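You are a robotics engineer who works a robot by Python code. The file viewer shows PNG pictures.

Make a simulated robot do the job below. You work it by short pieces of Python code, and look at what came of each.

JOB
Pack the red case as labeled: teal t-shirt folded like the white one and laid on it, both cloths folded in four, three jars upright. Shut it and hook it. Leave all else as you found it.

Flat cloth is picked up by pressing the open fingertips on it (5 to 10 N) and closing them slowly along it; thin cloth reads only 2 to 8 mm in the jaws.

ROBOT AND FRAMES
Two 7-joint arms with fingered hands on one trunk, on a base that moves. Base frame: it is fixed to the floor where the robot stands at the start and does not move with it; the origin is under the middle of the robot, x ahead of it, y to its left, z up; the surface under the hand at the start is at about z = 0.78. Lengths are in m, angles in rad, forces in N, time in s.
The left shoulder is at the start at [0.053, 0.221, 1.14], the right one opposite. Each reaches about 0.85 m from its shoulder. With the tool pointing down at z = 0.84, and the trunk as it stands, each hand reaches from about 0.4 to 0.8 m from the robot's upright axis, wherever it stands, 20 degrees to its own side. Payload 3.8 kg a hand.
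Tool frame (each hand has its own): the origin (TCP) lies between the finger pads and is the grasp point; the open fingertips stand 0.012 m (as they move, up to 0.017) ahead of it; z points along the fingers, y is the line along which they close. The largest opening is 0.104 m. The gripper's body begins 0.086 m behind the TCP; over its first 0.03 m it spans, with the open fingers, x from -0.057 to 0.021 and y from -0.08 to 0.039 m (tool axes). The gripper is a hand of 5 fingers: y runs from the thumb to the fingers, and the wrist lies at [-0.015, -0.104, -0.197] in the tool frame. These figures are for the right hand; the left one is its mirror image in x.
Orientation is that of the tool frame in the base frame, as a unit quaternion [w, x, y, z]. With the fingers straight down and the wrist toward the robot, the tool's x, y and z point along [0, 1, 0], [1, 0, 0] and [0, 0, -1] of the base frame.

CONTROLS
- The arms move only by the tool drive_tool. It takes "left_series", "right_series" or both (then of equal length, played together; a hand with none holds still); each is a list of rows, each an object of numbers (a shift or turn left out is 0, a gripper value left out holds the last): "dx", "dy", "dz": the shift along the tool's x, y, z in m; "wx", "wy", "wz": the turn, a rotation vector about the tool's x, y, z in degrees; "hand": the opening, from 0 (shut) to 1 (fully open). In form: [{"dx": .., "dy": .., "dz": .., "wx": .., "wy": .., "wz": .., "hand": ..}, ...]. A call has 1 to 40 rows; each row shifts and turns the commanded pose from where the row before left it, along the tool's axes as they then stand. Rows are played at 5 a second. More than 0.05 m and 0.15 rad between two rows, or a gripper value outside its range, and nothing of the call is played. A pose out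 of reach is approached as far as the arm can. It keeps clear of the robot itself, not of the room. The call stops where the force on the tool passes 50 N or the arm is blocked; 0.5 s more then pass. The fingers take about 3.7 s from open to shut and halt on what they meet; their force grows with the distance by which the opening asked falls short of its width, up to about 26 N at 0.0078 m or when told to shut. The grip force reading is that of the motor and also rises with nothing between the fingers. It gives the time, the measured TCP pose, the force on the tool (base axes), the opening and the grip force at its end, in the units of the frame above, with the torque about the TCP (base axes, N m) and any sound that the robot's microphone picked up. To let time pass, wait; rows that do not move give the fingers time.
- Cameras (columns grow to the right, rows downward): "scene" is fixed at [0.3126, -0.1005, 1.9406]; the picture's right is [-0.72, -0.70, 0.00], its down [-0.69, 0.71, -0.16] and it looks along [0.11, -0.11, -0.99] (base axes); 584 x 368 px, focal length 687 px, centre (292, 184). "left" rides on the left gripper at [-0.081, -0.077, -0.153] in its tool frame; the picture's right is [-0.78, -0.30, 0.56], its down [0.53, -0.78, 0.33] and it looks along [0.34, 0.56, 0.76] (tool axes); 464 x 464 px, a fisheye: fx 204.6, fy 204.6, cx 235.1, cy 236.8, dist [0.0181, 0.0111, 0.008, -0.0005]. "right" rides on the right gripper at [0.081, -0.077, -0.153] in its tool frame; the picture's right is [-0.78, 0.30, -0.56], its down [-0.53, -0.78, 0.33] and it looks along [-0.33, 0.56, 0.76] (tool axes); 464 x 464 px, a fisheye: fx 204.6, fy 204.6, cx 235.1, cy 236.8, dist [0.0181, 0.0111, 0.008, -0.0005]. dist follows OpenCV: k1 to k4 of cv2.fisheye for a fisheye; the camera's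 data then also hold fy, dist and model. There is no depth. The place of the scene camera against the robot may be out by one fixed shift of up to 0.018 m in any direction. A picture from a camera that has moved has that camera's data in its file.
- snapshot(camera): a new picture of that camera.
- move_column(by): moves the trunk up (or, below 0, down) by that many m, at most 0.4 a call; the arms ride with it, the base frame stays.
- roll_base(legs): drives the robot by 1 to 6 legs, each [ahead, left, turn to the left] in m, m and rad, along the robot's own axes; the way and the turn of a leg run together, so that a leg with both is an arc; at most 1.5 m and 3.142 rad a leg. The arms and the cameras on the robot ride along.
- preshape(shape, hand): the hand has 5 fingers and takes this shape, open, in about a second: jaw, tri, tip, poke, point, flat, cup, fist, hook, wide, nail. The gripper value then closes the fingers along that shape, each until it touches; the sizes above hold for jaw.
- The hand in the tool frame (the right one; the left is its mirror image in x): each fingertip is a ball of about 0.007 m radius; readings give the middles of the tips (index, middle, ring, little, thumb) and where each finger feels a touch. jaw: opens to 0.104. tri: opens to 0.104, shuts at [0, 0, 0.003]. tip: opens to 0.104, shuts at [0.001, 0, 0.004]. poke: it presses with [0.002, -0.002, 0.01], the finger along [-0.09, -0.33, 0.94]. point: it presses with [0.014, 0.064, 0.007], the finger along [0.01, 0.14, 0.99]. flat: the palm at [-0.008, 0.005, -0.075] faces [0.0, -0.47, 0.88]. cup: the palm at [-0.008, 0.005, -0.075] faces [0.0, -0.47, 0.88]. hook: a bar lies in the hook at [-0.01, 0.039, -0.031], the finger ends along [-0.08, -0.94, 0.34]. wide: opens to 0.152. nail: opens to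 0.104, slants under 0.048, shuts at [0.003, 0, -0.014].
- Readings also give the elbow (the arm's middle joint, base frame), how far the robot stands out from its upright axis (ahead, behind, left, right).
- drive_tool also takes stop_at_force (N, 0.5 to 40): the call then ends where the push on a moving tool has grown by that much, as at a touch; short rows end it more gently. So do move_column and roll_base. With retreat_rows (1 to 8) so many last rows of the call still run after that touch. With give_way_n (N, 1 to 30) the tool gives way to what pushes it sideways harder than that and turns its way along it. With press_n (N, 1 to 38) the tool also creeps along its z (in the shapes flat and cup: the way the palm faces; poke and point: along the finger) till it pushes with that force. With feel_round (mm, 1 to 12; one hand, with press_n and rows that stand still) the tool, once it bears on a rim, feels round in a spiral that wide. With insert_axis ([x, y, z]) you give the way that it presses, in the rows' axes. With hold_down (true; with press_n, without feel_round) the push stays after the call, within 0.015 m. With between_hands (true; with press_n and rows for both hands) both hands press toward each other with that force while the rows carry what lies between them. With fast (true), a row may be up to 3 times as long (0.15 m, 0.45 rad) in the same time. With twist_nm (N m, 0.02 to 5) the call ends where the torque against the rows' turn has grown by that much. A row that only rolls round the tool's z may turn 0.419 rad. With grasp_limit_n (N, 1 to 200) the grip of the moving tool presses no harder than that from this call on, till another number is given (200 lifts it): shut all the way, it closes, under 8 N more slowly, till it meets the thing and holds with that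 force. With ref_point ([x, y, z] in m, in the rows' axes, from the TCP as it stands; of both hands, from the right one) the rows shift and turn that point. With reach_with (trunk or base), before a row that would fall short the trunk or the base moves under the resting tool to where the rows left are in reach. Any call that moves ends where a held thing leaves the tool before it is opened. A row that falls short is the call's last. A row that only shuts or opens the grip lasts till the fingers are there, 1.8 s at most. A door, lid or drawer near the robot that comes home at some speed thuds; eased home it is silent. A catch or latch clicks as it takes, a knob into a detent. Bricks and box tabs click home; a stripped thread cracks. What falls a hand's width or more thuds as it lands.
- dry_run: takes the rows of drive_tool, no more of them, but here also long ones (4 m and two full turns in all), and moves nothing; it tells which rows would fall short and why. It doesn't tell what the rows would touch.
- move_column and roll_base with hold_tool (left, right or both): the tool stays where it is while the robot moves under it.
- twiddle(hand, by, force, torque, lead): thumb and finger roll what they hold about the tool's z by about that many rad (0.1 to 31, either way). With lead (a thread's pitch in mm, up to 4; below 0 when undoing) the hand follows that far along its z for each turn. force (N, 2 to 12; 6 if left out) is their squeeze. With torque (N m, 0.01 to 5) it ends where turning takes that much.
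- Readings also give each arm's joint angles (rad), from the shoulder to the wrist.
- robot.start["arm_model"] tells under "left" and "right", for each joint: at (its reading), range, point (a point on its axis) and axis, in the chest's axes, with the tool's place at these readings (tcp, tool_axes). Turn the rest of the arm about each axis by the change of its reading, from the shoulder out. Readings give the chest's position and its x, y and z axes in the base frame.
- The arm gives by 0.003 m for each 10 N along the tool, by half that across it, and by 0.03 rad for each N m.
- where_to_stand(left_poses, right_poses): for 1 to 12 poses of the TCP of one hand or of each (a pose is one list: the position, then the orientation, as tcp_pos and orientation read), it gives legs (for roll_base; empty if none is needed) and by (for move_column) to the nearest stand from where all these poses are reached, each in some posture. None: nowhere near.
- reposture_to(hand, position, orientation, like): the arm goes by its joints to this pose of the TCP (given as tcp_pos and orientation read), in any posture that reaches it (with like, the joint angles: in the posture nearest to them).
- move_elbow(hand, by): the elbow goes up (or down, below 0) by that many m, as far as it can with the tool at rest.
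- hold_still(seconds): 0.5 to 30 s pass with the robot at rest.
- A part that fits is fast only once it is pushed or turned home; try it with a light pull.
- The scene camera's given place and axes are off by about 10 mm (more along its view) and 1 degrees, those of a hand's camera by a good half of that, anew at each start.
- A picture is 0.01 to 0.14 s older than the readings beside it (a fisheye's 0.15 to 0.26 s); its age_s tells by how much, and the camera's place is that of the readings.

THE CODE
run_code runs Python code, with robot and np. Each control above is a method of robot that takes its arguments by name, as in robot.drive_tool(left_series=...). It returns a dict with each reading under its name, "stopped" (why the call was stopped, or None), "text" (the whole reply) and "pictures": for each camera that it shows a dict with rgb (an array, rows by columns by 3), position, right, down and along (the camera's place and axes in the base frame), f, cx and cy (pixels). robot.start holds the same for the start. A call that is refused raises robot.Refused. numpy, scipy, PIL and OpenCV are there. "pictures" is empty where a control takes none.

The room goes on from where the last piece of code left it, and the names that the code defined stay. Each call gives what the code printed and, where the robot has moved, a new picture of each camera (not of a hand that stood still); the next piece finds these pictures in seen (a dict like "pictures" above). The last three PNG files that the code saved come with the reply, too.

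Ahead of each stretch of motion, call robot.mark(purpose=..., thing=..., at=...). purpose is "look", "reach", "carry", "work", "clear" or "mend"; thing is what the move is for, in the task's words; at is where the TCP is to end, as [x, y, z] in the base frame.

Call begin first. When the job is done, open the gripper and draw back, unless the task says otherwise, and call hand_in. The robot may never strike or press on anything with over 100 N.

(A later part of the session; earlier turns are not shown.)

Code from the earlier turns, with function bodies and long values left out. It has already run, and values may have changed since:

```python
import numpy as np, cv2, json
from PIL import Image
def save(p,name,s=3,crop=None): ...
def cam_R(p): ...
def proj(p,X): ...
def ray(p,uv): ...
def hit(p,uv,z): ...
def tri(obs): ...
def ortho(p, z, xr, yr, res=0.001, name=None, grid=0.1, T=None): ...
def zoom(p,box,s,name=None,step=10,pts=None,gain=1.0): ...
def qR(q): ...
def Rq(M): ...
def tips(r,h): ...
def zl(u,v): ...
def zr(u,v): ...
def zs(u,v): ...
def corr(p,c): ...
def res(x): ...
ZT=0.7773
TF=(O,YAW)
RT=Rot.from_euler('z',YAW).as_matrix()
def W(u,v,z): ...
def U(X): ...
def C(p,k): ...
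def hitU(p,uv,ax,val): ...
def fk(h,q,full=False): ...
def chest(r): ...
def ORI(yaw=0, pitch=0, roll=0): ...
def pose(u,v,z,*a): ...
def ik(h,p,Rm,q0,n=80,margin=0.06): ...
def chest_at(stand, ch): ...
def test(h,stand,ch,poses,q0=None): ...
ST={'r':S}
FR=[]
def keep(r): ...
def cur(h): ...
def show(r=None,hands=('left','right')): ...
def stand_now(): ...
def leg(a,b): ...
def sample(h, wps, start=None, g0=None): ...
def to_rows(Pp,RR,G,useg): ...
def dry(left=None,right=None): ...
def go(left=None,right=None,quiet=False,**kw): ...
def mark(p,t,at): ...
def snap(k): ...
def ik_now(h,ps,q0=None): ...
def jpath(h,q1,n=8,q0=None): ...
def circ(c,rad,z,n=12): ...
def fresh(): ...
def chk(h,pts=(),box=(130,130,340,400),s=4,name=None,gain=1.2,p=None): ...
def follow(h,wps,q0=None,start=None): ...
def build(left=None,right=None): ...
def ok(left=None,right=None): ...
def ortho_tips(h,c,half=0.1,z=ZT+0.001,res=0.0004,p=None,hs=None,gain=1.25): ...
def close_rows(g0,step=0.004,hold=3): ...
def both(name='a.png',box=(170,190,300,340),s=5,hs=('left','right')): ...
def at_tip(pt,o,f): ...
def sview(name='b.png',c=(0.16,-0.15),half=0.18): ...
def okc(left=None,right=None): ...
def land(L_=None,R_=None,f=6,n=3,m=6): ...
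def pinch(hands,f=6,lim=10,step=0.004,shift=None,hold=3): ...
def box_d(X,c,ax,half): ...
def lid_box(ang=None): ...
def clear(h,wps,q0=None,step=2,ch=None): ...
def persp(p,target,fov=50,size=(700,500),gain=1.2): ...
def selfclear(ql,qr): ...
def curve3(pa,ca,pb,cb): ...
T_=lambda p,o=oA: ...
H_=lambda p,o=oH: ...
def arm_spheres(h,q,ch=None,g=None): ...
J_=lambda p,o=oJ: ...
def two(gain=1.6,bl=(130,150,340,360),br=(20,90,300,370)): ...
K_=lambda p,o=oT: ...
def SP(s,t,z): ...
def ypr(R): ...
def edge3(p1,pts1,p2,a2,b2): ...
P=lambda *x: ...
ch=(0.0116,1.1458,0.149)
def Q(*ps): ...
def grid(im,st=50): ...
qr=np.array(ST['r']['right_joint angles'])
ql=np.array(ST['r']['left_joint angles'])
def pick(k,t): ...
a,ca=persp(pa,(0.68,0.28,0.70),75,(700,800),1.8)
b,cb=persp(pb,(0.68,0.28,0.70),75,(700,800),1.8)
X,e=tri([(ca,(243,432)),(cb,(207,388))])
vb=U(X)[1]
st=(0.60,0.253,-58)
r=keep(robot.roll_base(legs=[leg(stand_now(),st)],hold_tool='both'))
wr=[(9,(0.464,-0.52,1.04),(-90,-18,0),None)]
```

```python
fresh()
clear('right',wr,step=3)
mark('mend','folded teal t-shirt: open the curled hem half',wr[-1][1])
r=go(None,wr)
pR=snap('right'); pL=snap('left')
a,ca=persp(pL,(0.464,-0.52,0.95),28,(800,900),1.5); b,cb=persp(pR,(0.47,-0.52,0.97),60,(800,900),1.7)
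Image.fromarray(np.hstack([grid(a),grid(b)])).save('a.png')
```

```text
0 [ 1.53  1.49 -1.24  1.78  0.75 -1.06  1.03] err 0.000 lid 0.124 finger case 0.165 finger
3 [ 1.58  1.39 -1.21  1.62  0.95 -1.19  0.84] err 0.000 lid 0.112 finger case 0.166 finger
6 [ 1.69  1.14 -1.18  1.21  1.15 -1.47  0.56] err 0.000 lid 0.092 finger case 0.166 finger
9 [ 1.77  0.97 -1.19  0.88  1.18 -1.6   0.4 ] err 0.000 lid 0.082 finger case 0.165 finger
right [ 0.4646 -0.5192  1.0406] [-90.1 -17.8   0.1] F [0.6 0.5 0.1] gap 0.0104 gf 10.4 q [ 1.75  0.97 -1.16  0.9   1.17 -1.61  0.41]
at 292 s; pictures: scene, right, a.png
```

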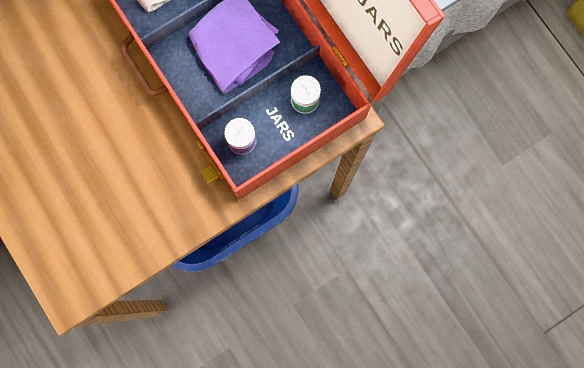

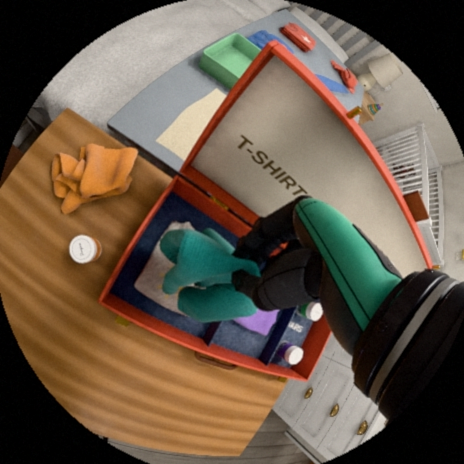

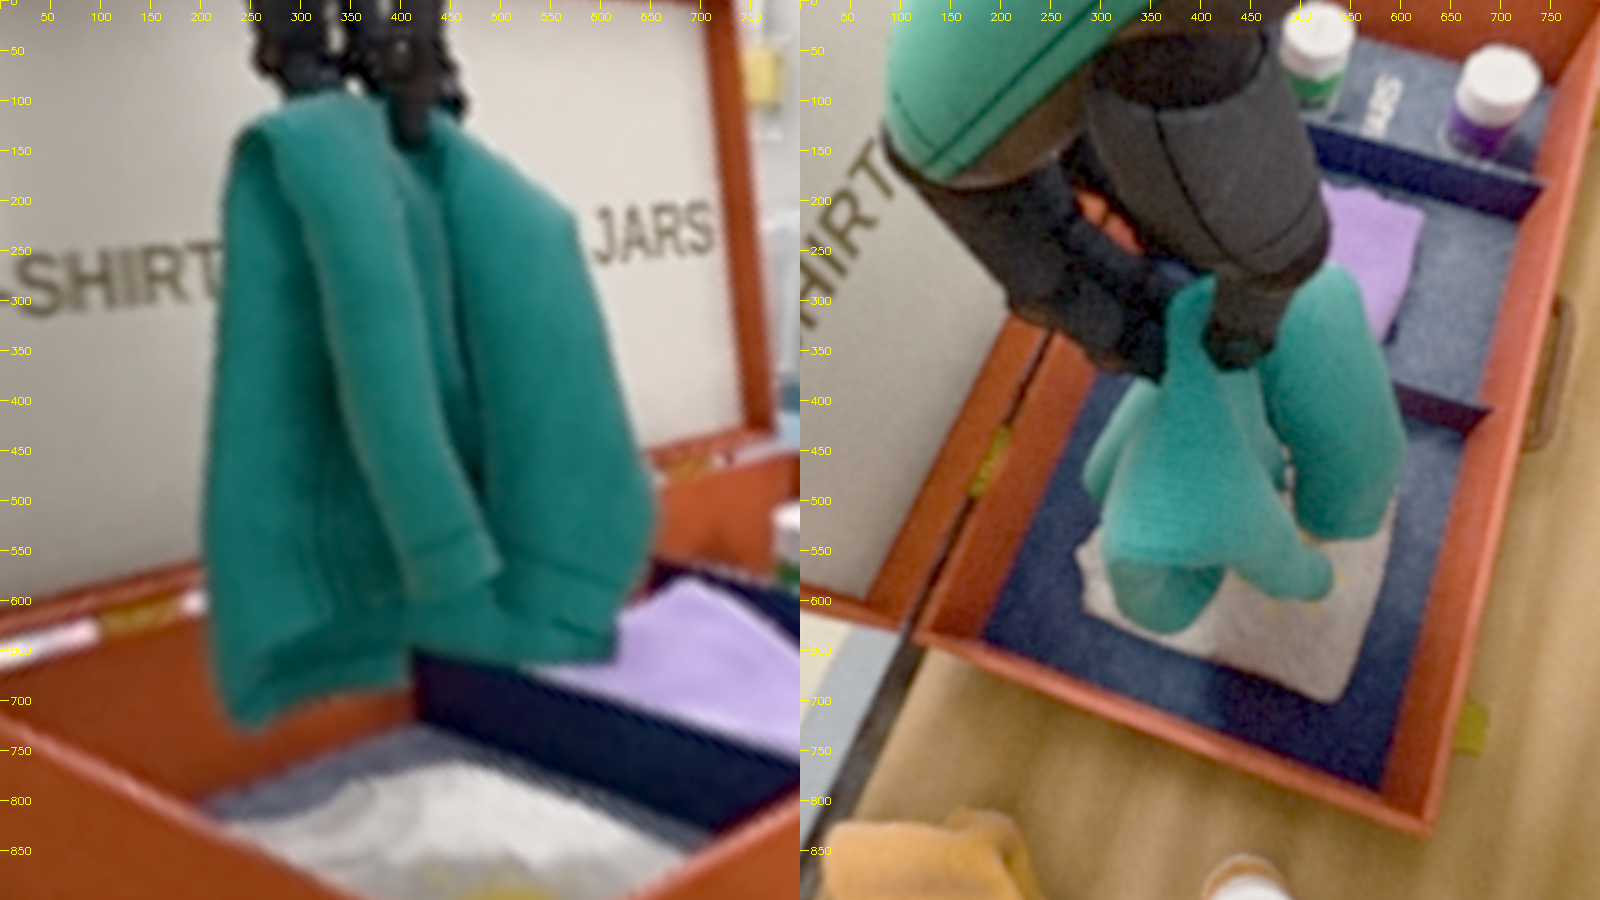

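```python
fresh()
p0=pick('right',273.9) if any(abs(f[2]['clock']-273.9)<0.6 and f[0]=='right' for f in FR) else None
print([ (k,r['clock']) for k,p,r in FR[-40:] if k=='right'])
p0=pick('right',268.7)
Image.fromarray(np.hstack([zoom(p0,(140,190,300,350),5,None,20,None,1.3),zoom(pR,(140,190,300,350),5,None,20,None,1.5)])).save('a.png')
for nm,p1,p2 in [('fold corner near',(245,135),(365,560)),('fold corner far',(572,212),(535,268)),('hem corner near',(498,570),(530,585)),('hem far fwd',(618,655),(560,538)),('far bulge',(655,510),(603,450)),('collar near',(245,725),(365,632))]:
    X,e=tri([(ca,p1),(cb,p2)]); print(nm,U(X).round(3),e)
```

```text
[('right', 255.2), ('right', 258.5), ('right', 258.5), ('right', 261.5), ('right', 261.5), ('right', 264.8), ('right', 264.8), ('right', 268.2), ('right', 268.2), ('right', 273.7), ('right', 273.7), ('right', 280.8), ('right', 280.8), ('right', 288.8), ('right', 291.2), ('right', 291.2)]
fold corner near [ 0.527 -0.512  1.05 ] [[15.7, -0.7], [-16.7, 10.1]]
fold corner far [ 0.416 -0.493  1.024] [[-7.0, 3.1], [7.2, -4.0]]
hem corner near [ 0.491 -0.455  0.927] [[-6.2, 1.4], [4.0, -2.0]]
hem far fwd [ 0.458 -0.442  0.896] [[-17.6, 4.7], [10.9, -5.1]]
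far bulge [ 0.431 -0.444  0.937] [[-2.7, 1.0], [2.0, -0.9]]
collar near [ 0.53  -0.517  0.875] [[5.5, -0.2], [-3.1, 1.9]]
at 292 s; pictures: a.png
```

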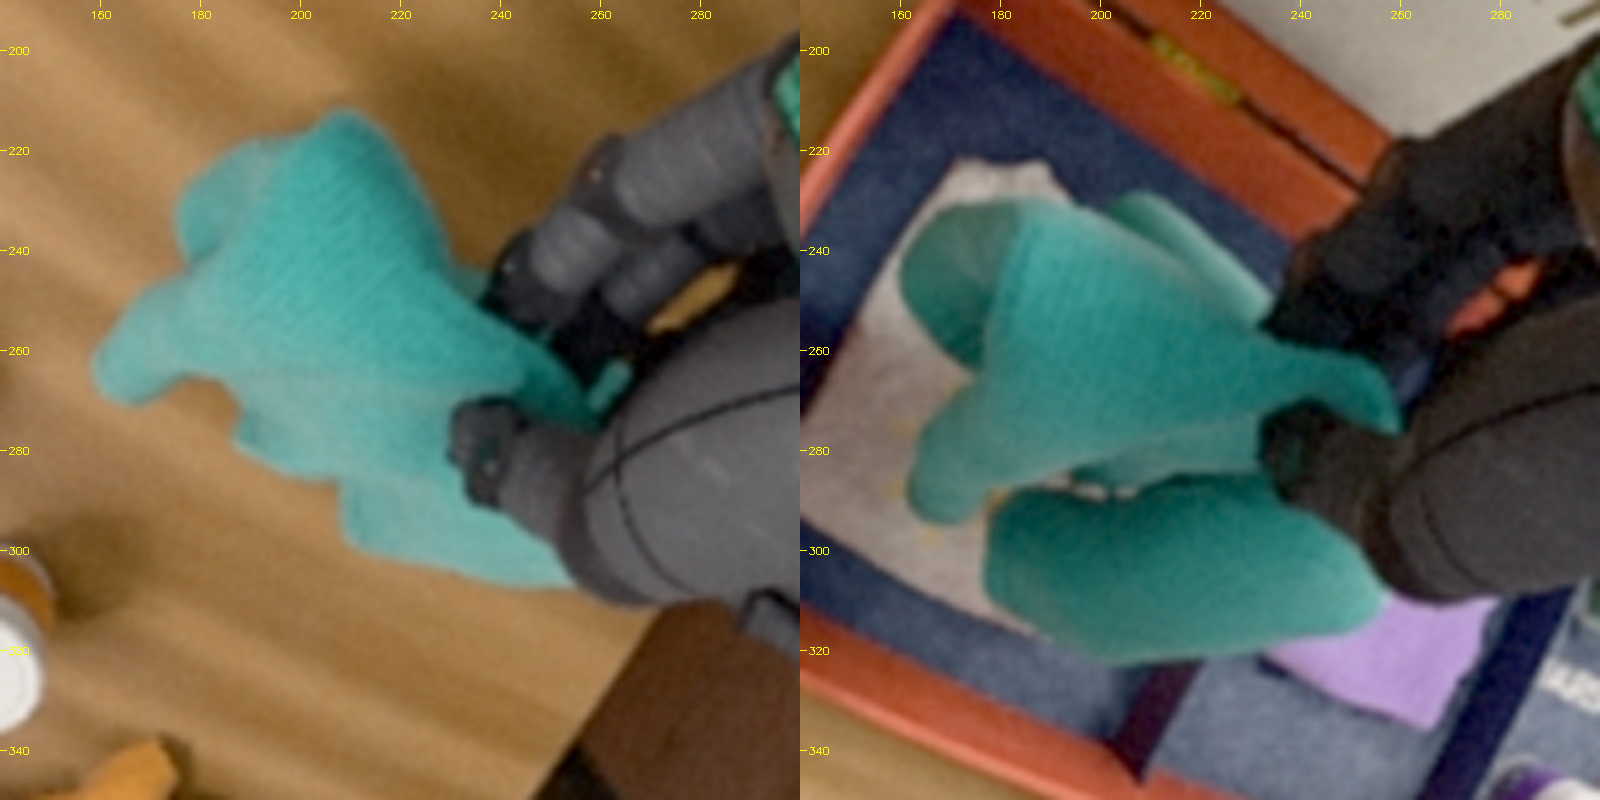

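```python
last=None
for k,p,r in FR[-45:]:
    if r['clock']!=last: last=r['clock']; print(last,r['right_fingertips'],r['right_finger_gap'])
wr=[(7,(0.464,-0.475,1.035),(-90,-42,-10),None)]
clear('right',wr,step=3); print(ok(None,wr))
for t in(-10,10): print(t,(RT.T@ORI(-90,-42,t)).T.round(2))
```

```text
249.6 [[0.0061, 0.0112, 0.0023], [-0.0117, 0.0107, 0.0031], [-0.0284, 0.0078, 0.0016], [-0.044, 0.0097, -0.0112], [0.001, -0.0091, 0.0009]] 0.0118
255.2 [[0.0061, 0.0255, 0.0042], [-0.0109, 0.0258, 0.0041], [-0.0274, 0.0256, -0.0004], [-0.0428, 0.0293, -0.0116], [-0.0006, -0.0269, 0.003]] 0.0392
258.5 [[0.0061, 0.0255, 0.0042], [-0.0109, 0.0258, 0.0041], [-0.0274, 0.0256, -0.0004], [-0.0428, 0.0293, -0.0116], [-0.0006, -0.0269, 0.003]] 0.0392
261.5 [[0.0061, 0.0255, 0.0042], [-0.0109, 0.0258, 0.0041], [-0.0274, 0.0256, -0.0004], [-0.0428, 0.0293, -0.0116], [-0.0006, -0.0269, 0.003]] 0.037
264.8 [[0.0058, 0.0128, 0.0039], [-0.0117, 0.013, 0.0031], [-0.0285, 0.0101, -0.0005], [-0.0428, 0.0127, -0.012], [0.0007, -0.0059, 0.0014]] 0.0132
268.2 [[0.0053, 0.0118, 0.0023], [-0.0111, 0.0107, 0.0029], [-0.0281, 0.0078, 0.0007], [-0.0431, 0.0107, -0.0121], [0.0, -0.0058, 0.001]] 0.0112
273.7 [[0.0053, 0.0118, 0.0023], [-0.0111, 0.0107, 0.0029], [-0.0281, 0.0078, 0.0007], [-0.0431, 0.0107, -0.0121], [0.0, -0.0058, 0.001]] 0.0112
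280.8 [[0.0065, 0.0123, 0.003], [-0.0111, 0.0107, 0.0029], [-0.0281, 0.0078, 0.0007], [-0.0424, 0.0098, -0.0122], [-0.0017, -0.0055, 0.0003]] 0.0104
288.8 [[0.0065, 0.0123, 0.003], [-0.0111, 0.0107, 0.0029], [-0.0281, 0.0078, 0.0007], [-0.0424, 0.0098, -0.0122], [-0.0017, -0.0055, 0.0003]] 0.0104
291.2 [[0.0059, 0.0113, 0.003], [-0.0111, 0.0107, 0.0029], [-0.0281, 0.0078, 0.0007], [-0.0424, 0.0098, -0.0122], [-0.0011, -0.0052, 0.0017]] 0.0104
0 [ 1.75  0.97 -1.16  0.9   1.17 -1.61  0.41] err 0.000 lid 0.083 finger case 0.165 finger
3 [ 1.81  0.84 -1.2   0.68  1.16 -1.74  0.28] err 0.000 lid 0.093 finger case 0.162 finger
6 [ 1.89  0.57 -1.29  0.19  1.1  -1.85  0.02] err 0.006 lid 0.105 finger case 0.156 finger
right hand would fall short: row 6 (row 6: the arm is stretched; short by 0.004 m and 0.07 rad; no clear posture reaches the last pose from here; it does with the base 0.1 m ahead and 0.0 to the left; it does with the tool turned by [-0.262, 0.017, 0.035] rad about the base axes; with reach_with the robot looks for a place from which the rows are in reach)
False
-10 [[ 0.98  0.12 -0.13]
 [ 0.   -0.74 -0.67]
 [-0.17  0.66 -0.73]]
10 [[ 0.98 -0.12  0.13]
 [ 0.   -0.74 -0.67]
 [ 0.17  0.66 -0.73]]
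at 292 s; pictures: scene
```

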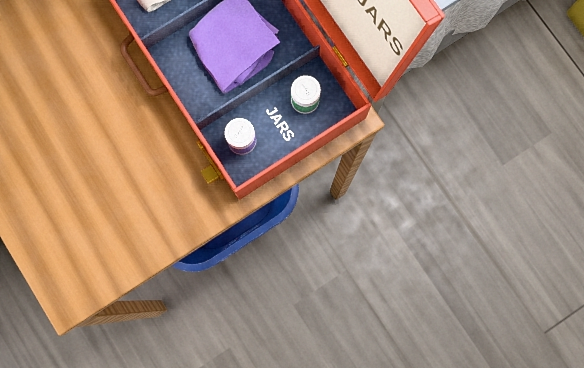

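```python
wr=[(7,(0.464,-0.455,1.04),(-90,-40,-10),None)]
if ok(None,wr):
    mark('mend','folded teal t-shirt: open the curled hem half',wr[-1][1])
    r=go(None,wr)
    pR=snap('right'); pL=snap('left')
    a,ca=persp(pL,(0.464,-0.455,0.95),30,(800,900),1.5); b,cb=persp(pR,(0.47,-0.455,0.97),60,(800,900),1.7)
    Image.fromarray(np.hstack([grid(a),grid(b)])).save('a.png')
```

```text
right [ 0.4634 -0.4555  1.0399] [-89.9 -40.4 -10.2] F [-0.2  0.1  0.6] gap 0.0104 gf 9.5 q [ 1.82  0.78 -1.23  0.62  1.15 -1.96  0.2 ]
at 294 s; pictures: scene, right, a.png
```

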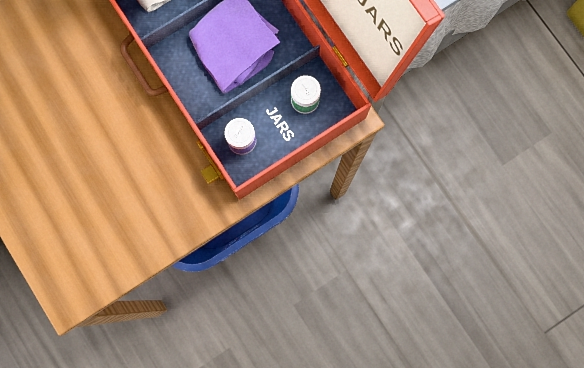

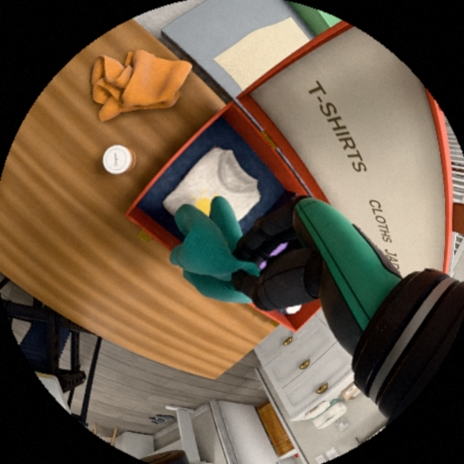

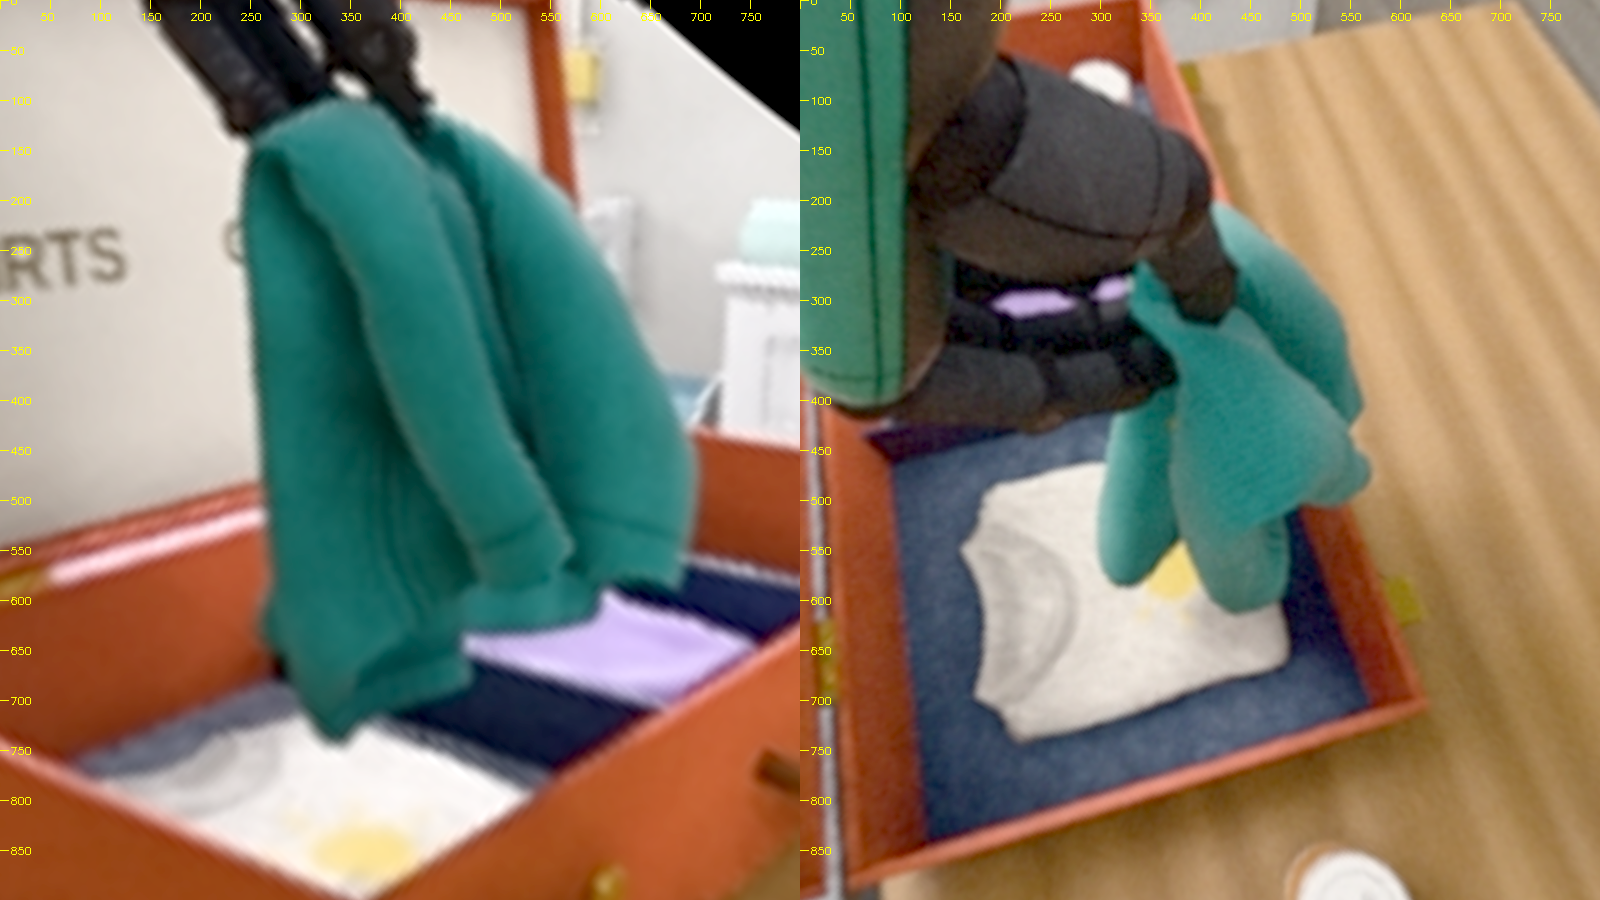

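```python
fresh()
st=(0.464,0.25,-90)
test('right',st,ch,[(0.46,-0.40,1.04,-90,-12,0),(0.44,-0.10,0.96,-90,-28,0),(0.44,-0.25,0.80,-90,-20,0),(0.40,-0.25,0.79,-72,-12,10),(0.42,-0.565,0.96,-72,22,12),(0.42,-0.43,0.85,-72,0,12)],qr)
test('left',st,ch,[(0.817,-0.27,0.90,222,0,0),(0.485,-0.25,0.79,-108,-12,-10),(0.505,-0.565,0.96,-108,22,-12),(0.505,-0.43,0.85,-108,0,-12)],ql)
wr=[(7,(0.46,-0.40,1.04),(-90,-12,0),None)]
print(follow('right',wr)[-1], leg(stand_now(),st))
```

```text
r (0.46, -0.4, 1.04, -90, -12, 0) err 0.000 [ 1.8   0.1  -1.29  0.89  1.14 -1.52  0.75] elb [ 0.24 -0.09  1.17]
r (0.44, -0.1, 0.96, -90, -28, 0) err 0.000 [ 1.56  0.58 -1.29  2.13  1.4  -1.79  1.5 ] elb [ 0.11 -0.06  1.11]
r (0.44, -0.25, 0.8, -90, -20, 0) err 0.000 [ 1.39  0.47 -1.51  1.62  1.   -1.38  1.19] elb [ 0.14 -0.06  1.05]
r (0.4, -0.25, 0.79, -72, -12, 10) err 0.000 [ 1.31  0.74 -1.48  1.77  1.03 -1.03  0.87] elb [ 0.07 -0.02  1.05]
r (0.42, -0.565, 0.96, -72, 22, 12) err 0.004 [ 1.59 -0.03 -0.97  0.19  1.46 -0.58 -0.37] elb [ 0.28 -0.09  1.12]
r (0.42, -0.43, 0.85, -72, 0, 12) err 0.548 [ 2.12 -0.34 -0.93  0.09  1.66 -1.1  -0.96] elb [ 0.36 -0.04  1.26]
l (0.817, -0.27, 0.9, 222, 0, 0) err 0.000 [ 1.34  1.36 -1.25  1.64  1.88 -0.99 -0.69] elb [0.96 0.11 1.12]
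l (0.485, -0.25, 0.79, -108, -12, -10) err 0.000 [ 1.3   0.62 -1.47  1.72  0.97 -1.08  0.94] elb [ 0.83 -0.04  1.04]
l (0.505, -0.565, 0.96, -108, 22, -12) err 0.004 [ 1.59 -0.04 -0.97  0.19  1.45 -0.58 -0.36] elb [ 0.65 -0.09  1.12]
l (0.505, -0.43, 0.85, -108, 0, -12) err 0.564 [ 2.15 -0.34 -0.92  0.09  1.65 -1.11 -0.97] elb [ 0.57 -0.04  1.27]
(array([ 1.5674,  1.4351, -1.0779,  1.7408,  1.2835, -1.6132,  0.7957]), np.float64(1.1816421156885025e-07)) [-0.03283271217662944, -0.13294393139212793, -0.550471824790199]
at 294 s; pictures: none, as the robot has not moved
```

```python
st=(0.464,0.23,-90)
mark('mend','folded teal t-shirt: take it at both corners',(0.44,-0.25,0.80))
if ok(None,wr):
    r=go(None,wr,quiet=True)
    r=keep(robot.roll_base(legs=[leg(stand_now(),st)],hold_tool='both')); print(r['stopped'],stand_now()); show(r,['left','right'])
    print([l for l in r['text'].split('\n') if 'stands' in l or 'chest' in l or 'sound' in l])
wr=[(9,(0.44,-0.17,1.0),(-90,-24,0),None),(13,(0.44,-0.105,0.958),(-90,-28,0),None),(16,(0.44,-0.125,0.922),None,None),(27,(0.44,-0.25,0.808),(-90,-25,0),None)]
wl=[(10,None,None,None),(27,(0.60,-0.235,0.87),(245,-8,-8),0.04)]
ol=follow('left',wl); orr=follow('right',wr)
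print(min(selfclear(a[0],b[0]) for a,b in zip(ol,orr)))
clear('right',wr,step=4); clear('left',wl,step=9); print(ok(wl,wr))
```

```text
None (np.float64(0.4609822995759218), np.float64(0.2257860258689521), np.float64(-89.8010790923127))
left [ 0.8175 -0.2701  0.8996] [-138.7    0.2    0.1] F [ 0.2  0.4 -0.8] gap 0.0386 gf 0.1 q [ 1.25  1.43 -1.18  1.73  1.9  -0.97 -0.7 ]
right [ 0.4612 -0.4004  1.0396] [-90.1 -11.8   0.2] F [0.1 0.5 0.4] gap 0.0104 gf 9.5 q [ 1.76  0.18 -1.25  1.08  1.11 -1.58  0.84]
['stands out: [0.68, 0.36, 0.57, 0.32]', 'chest position: [1.045, 0.3054, 1.1462]', 'chest axes: [[-0.2079, -0.9669, -0.1482], [0.9777, -0.2101, -0.0005], [-0.0307, -0.145, 0.989]]']
(np.float64(0.037), 'palm', 'cam')
0 [ 1.75  0.18 -1.25  1.08  1.11 -1.58  0.84] err 0.000 lid 0.204 finger case 0.165 finger
4 [ 1.69  0.34 -1.23  1.46  1.17 -1.72  1.03] err 0.000 lid 0.276 finger case 0.159 finger
8 [ 1.59  0.51 -1.18  1.93  1.32 -1.87  1.32] err 0.000 lid 0.395 finger case 0.200 finger
12 [ 1.49  0.56 -1.19  2.18  1.38 -1.89  1.53] err 0.000 lid 0.467 finger case 0.229 finger
16 [ 1.42  0.58 -1.27  2.14  1.26 -1.8   1.47] err 0.000 lid 0.445 finger case 0.194 finger
20 [ 1.37  0.56 -1.35  1.96  1.14 -1.67  1.33] err 0.000 lid 0.387 finger case 0.130 finger
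24 [ 1.33  0.5  -1.4   1.73  1.05 -1.53  1.2 ] err 0.000 lid 0.327 finger case 0.068 finger
0 [ 1.25  1.43 -1.18  1.73  1.89 -0.97 -0.7 ] err 0.000 lid 0.367 finger case 0.214 finger
9 [ 1.25  1.43 -1.18  1.73  1.89 -0.97 -0.7 ] err 0.000 lid 0.367 finger case 0.214 finger
18 [ 1.28  1.33 -1.24  1.97  1.54 -0.93 -0.05] err 0.000 lid 0.330 finger case 0.133 finger
27 [ 1.3   1.07 -1.3   2.08  1.17 -1.09  0.65] err 0.000 lid 0.316 finger case 0.074 finger
True
at 302 s; pictures: scene, right
```

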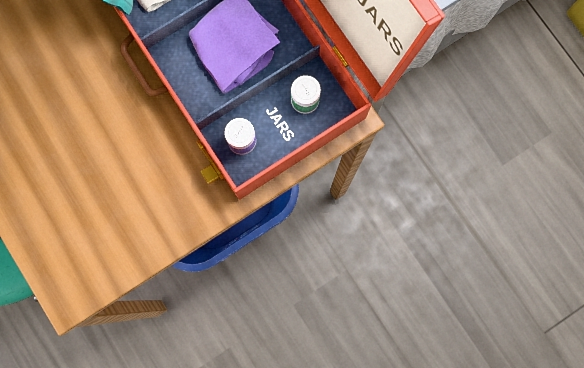

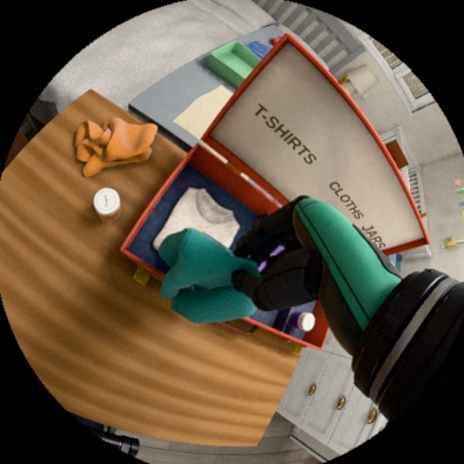

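```python
fresh()
wl=[(10,None,None,None),(27,(0.63,-0.235,0.87),(242,-8,-8),0.04)]
r=go(wl,wr)
pR=snap('right'); pL=snap('left'); pS=snap('scene')
Image.fromarray(np.hstack([zoom(pR,(110,180,330,400),3.4,None,20,None,1.4),zoom(pL,(200,60,420,280),3.4,None,20,None,1.4)])).save('a.png')
Image.fromarray(np.hstack([ortho(p,ZT+.015,(0.32,0.56),(-0.33,-0.02),0.0006,None,0.05,TF) for p in(pR,pL,pS)])).save('b.png')
```

```text
left [ 0.6296 -0.2346  0.8697] [-118.1   -7.9   -7.9] F [ 0.6  0.7 -0.8] gap 0.0386 gf 0.0 q [ 1.28  1.15 -1.28  2.07  1.26 -1.04  0.49]
right [ 0.4397 -0.2498  0.8077] [-89.7 -25.   -0.1] F [0.3 0.7 0.9] gap 0.0104 gf 10.0 q [ 1.45  0.48 -1.56  1.65  1.12 -1.4   1.2 ]
at 309 s; pictures: scene, right, left, a.png, b.png
```

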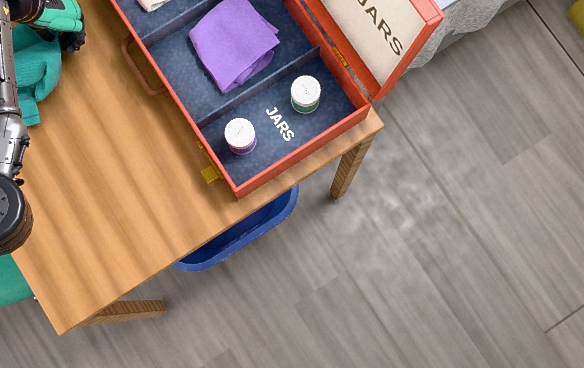

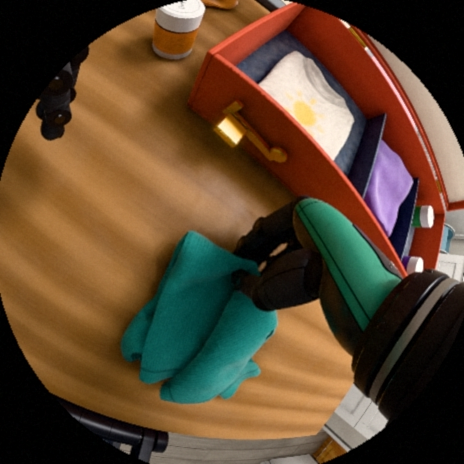

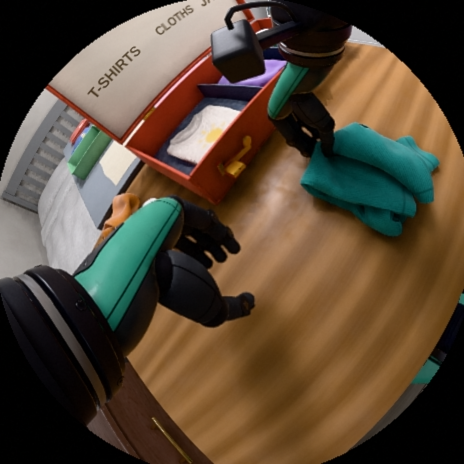

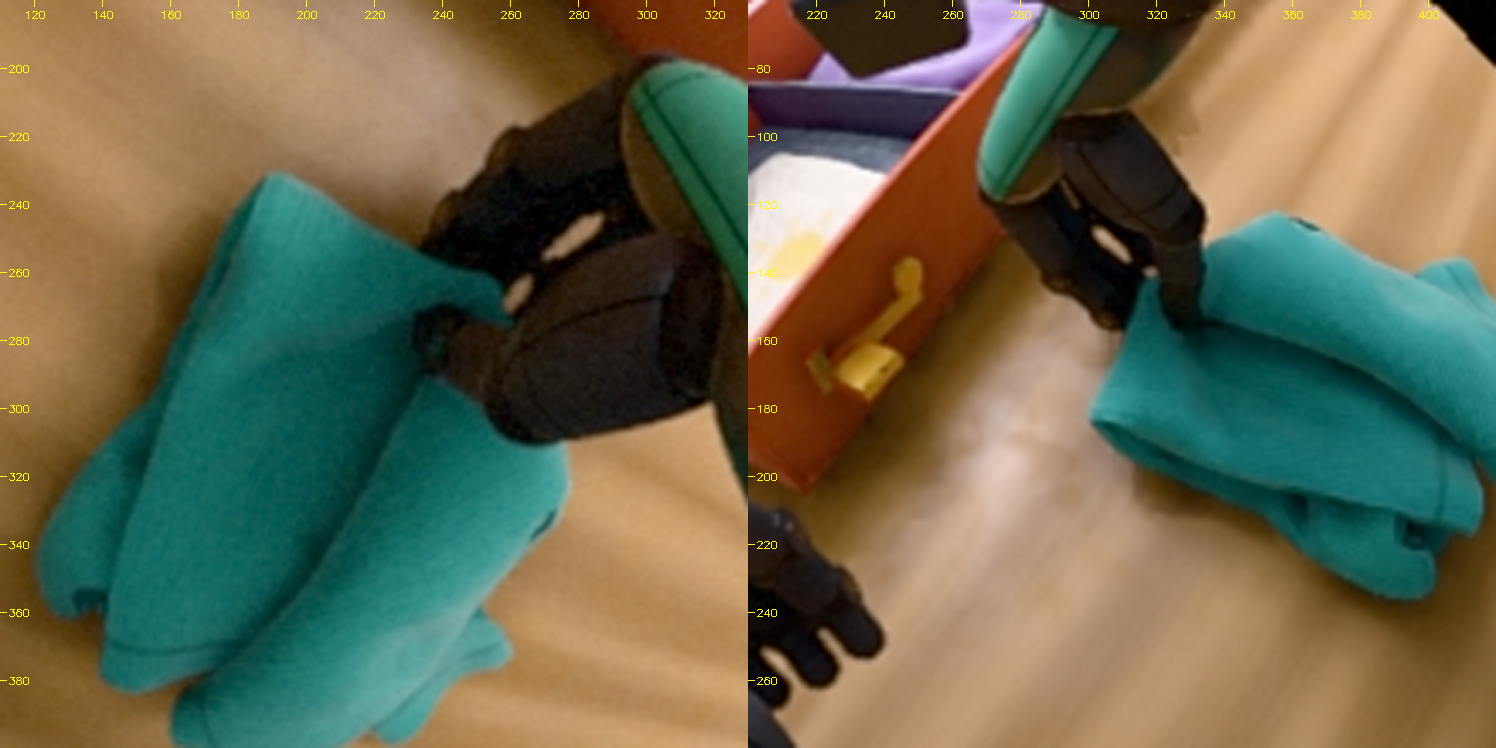

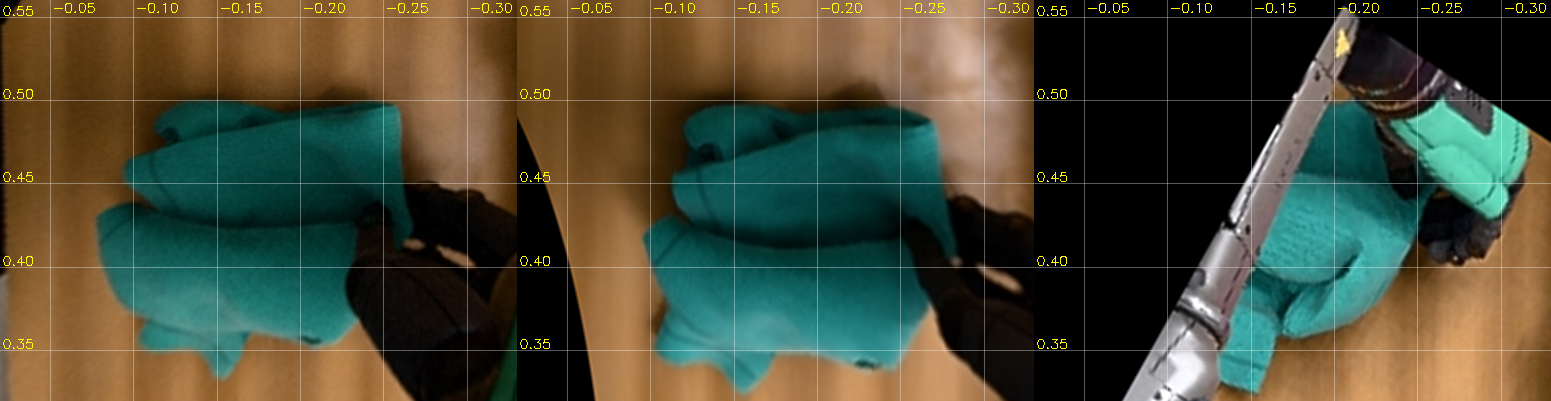

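```python
fresh()
wr=[(2,(0.44,-0.251,0.803),None,0.0),(8,(0.44,-0.257,0.805),(-90,-22,0),0.036),(12,(0.435,-0.262,0.85),(-88,-15,0),0.042),(17,(0.395,-0.255,0.885),(-75,-8,5),0.045)]
if ok(None,wr):
    mark('mend','folded teal t-shirt: take it at both corners',(0.395,-0.24,0.80))
    r=go(None,wr)
    pR=snap('right'); pL=snap('left'); pS=snap('scene')
    a,ca=persp(pL,(0.42,-0.18,0.80),42,(800,700),1.5); b,cb=persp(pR,(0.42,-0.18,0.80),58,(800,700),1.5)
    Image.fromarray(np.hstack([grid(a),grid(b)])).save('a.png')
    Image.fromarray(np.hstack([ortho(p,ZT+.02,(0.30,0.56),(-0.33,-0.02),0.0006,None,0.05,TF) for p in(pR,pL,pS)])).save('b.png')
```

```text
right [ 0.3944 -0.255   0.8858] [-75.  -8.   5.] F [0.3 0.6 0.4] gap 0.0448 gf 0.1 q [ 1.52  0.83 -1.49  2.02  1.04 -1.22  1.04]
at 312 s; pictures: scene, right, a.png, b.png
```

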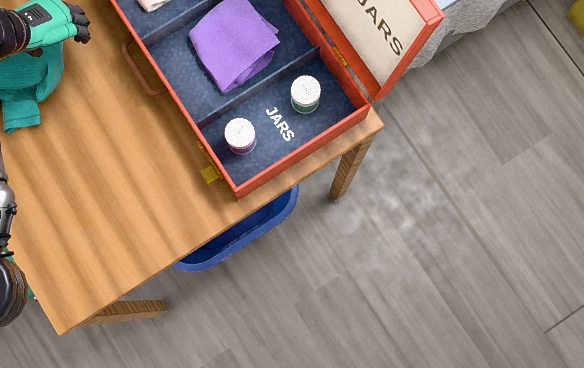

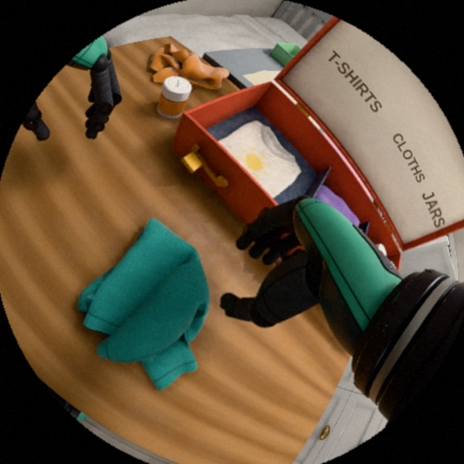

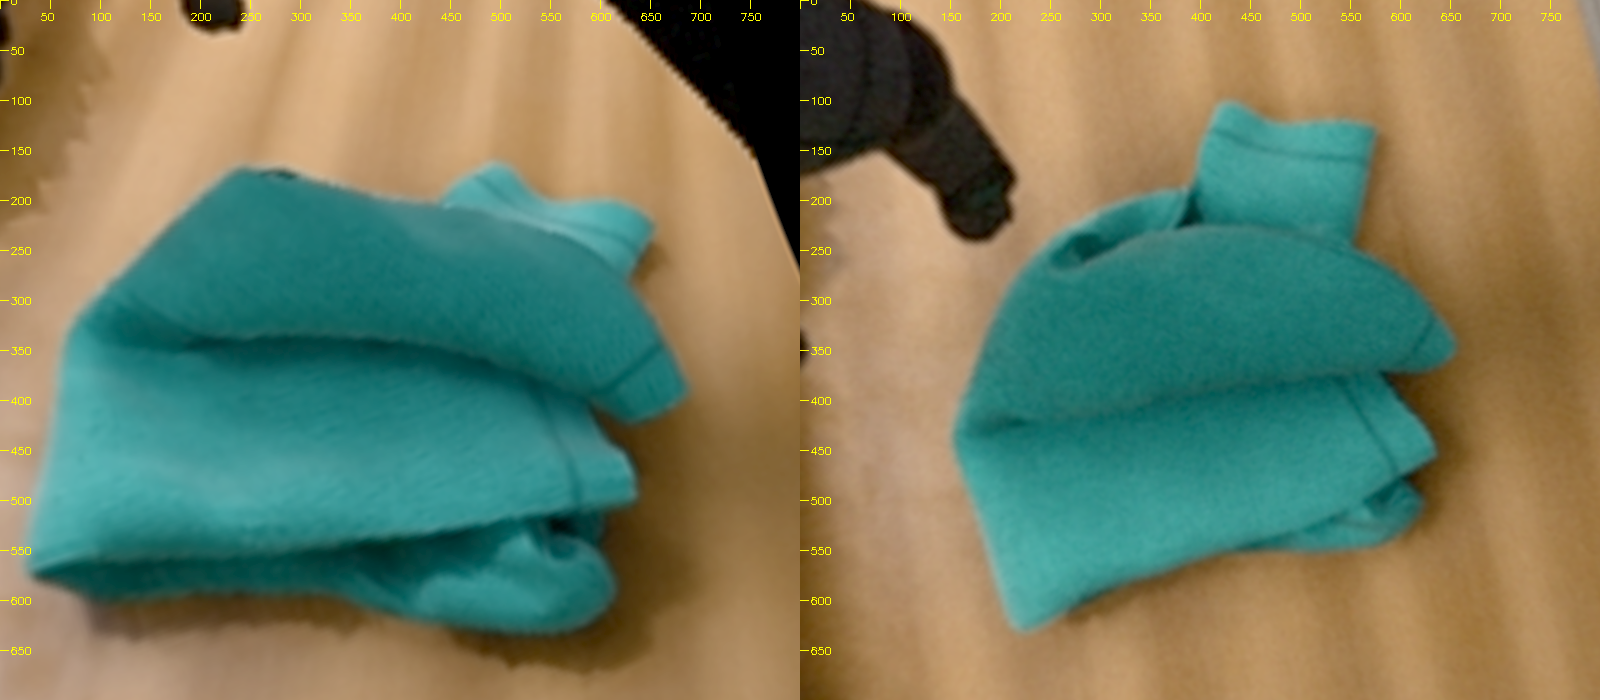

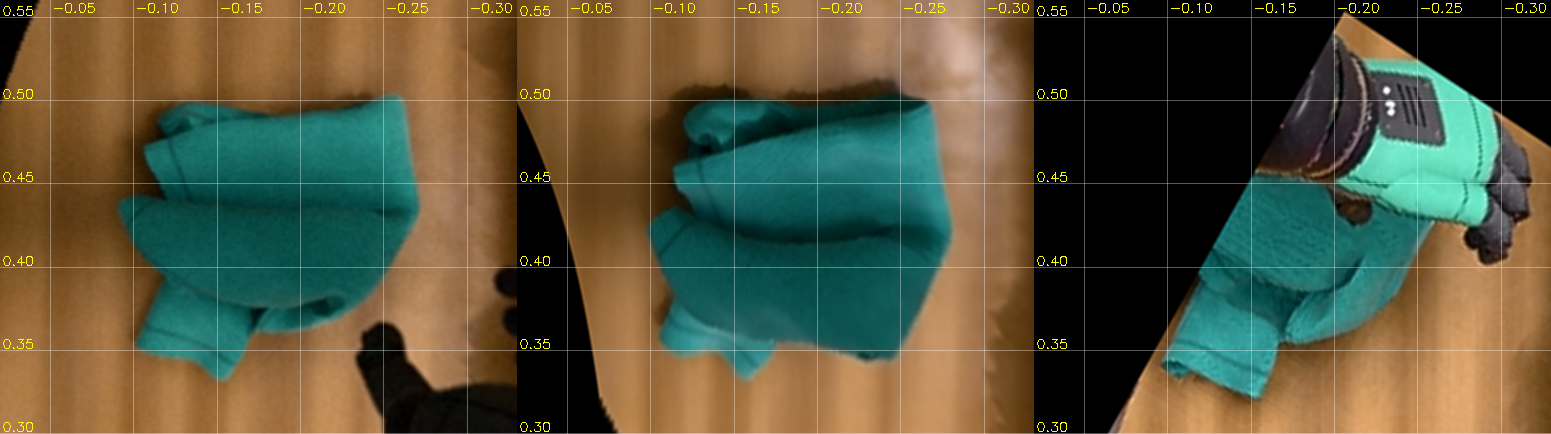

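```python
fresh()
for nm,p1,p2 in [('hem far tip',(688,388),(655,350)),('hem far inner',(635,420),(620,372)),('hem near',(635,495),(635,452)),('fold near',(30,570),(220,630)),('pinch',(72,330),(155,425)),('loop front',(240,168),(250,255)),('loop back',(295,175),(295,250)),('cuff a',(495,162),(425,102)),('cuff b',(652,225),(573,127)),('shoulder near',(612,585),(622,505)),('hem line far',(660,345),(635,315))]:
    X,e=tri([(ca,p1),(cb,p2)]); print(nm,U(X).round(3),e)
Image.fromarray(zoom(pS,(0,20,90,160),7,None,10,None,1.1)).save('a.png')
b2,cb2=persp(pR,(0.40,-0.18,0.80),40,(1000,900),1.5)
g=cv2.cvtColor(b2,cv2.COLOR_RGB2LAB); g[...,0]=cv2.createCLAHE(3.0,(6,6)).apply(g[...,0]); Image.fromarray(grid(cv2.cvtColor(g,cv2.COLOR_LAB2RGB))).save('b.png')
```

```text
hem far tip [ 0.439 -0.101  0.819] [[6.2, -1.5], [-4.9, 1.8]]
hem far inner [ 0.443 -0.112  0.81 ] [[10.4, -2.3], [-7.9, 3.0]]
hem near [ 0.47  -0.114  0.815] [[8.8, -1.7], [-6.5, 2.3]]
fold near [ 0.501 -0.259  0.804] [[11.2, 0.4], [-7.5, 3.8]]
pinch [ 0.43  -0.269  0.809] [[12.1, 1.1], [-9.7, 3.9]]
loop front [ 0.387 -0.225  0.837] [[17.0, -0.2], [-14.7, 6.0]]
loop back [ 0.388 -0.21   0.836] [[13.0, -0.5], [-11.2, 4.6]]
cuff a [ 0.331 -0.155  0.796] [[6.2, -1.2], [-5.3, 2.5]]
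cuff b [ 0.349 -0.101  0.79 ] [[5.9, -1.7], [-5.0, 2.4]]
shoulder near [ 0.487 -0.118  0.801] [[7.8, -1.2], [-5.5, 1.9]]
hem line far [ 0.427 -0.107  0.822] [[10.8, -2.8], [-8.7, 3.5]]
at 312 s; pictures: a.png, b.png
```

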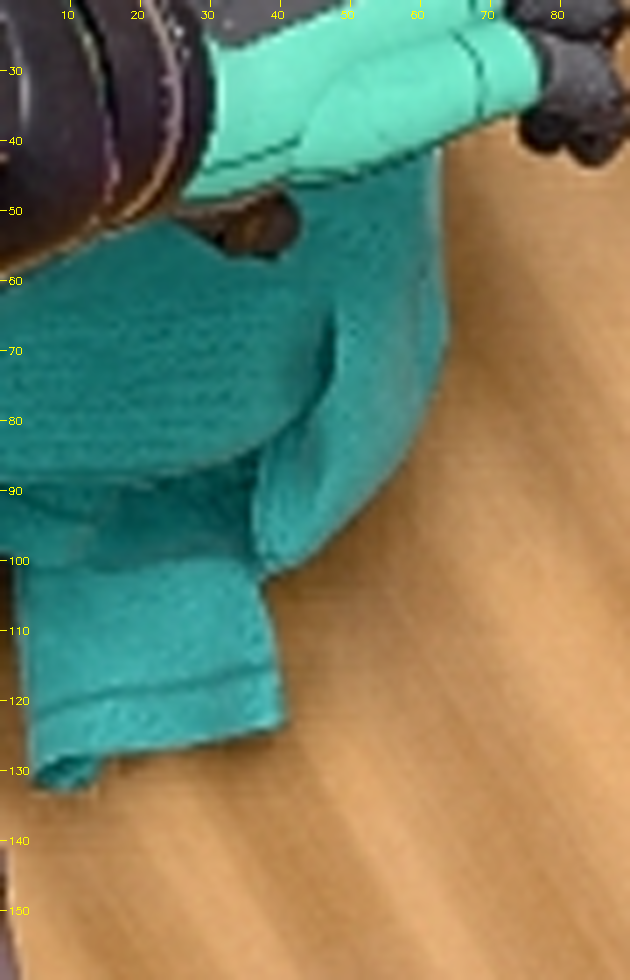

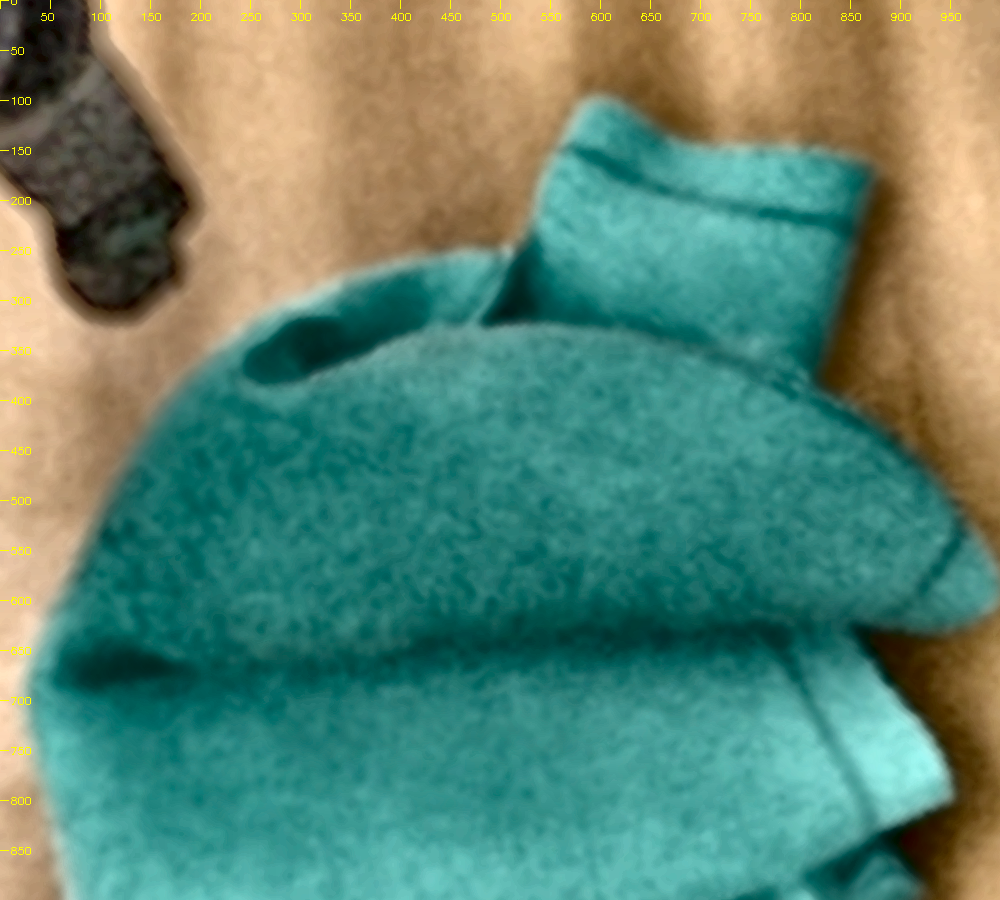

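```python
wr=[(9,(0.404,-0.233,0.858),(-128,-24,0),0.064)]
orr=follow('right',wr+[(14,(0.408,-0.228,0.816),None,None)]); ql=np.array(ST['r']['left_joint angles'])
print(min(selfclear(ql,q) for q,e in orr),orr[-1])
if min(selfclear(ql,q) for q,e in orr)[0]>0.02 and ok(None,wr):
    mark('mend','folded teal t-shirt: take it at both corners',(0.408,-0.228,0.816))
    r=go(None,wr)
    pR=snap('right'); pL=snap('left')
    a,ca=persp(pL,(0.41,-0.22,0.82),32,(800,700),1.5); b,cb=persp(pR,(0.41,-0.22,0.82),50,(800,700),1.5)
    Image.fromarray(np.hstack([grid(a),grid(b)])).save('a.png')
```

```text
(np.float64(0.09), 'cam', 'cam') (array([ 1.4123,  0.5916, -1.5181,  1.8263,  1.0797, -1.594 ,  1.9045]), np.float64(3.9087886282075696e-10))
stretched 1.08 rows 10
stretched 1.08 rows 10
right [ 0.4044 -0.2336  0.858 ] [-128.1  -23.8    0.2] F [0.3 0.3 0.7] gap 0.0627 gf 0.0 q [ 1.49  0.61 -1.48  1.85  1.16 -1.65  1.89]
at 315 s; pictures: scene, right, a.png
```

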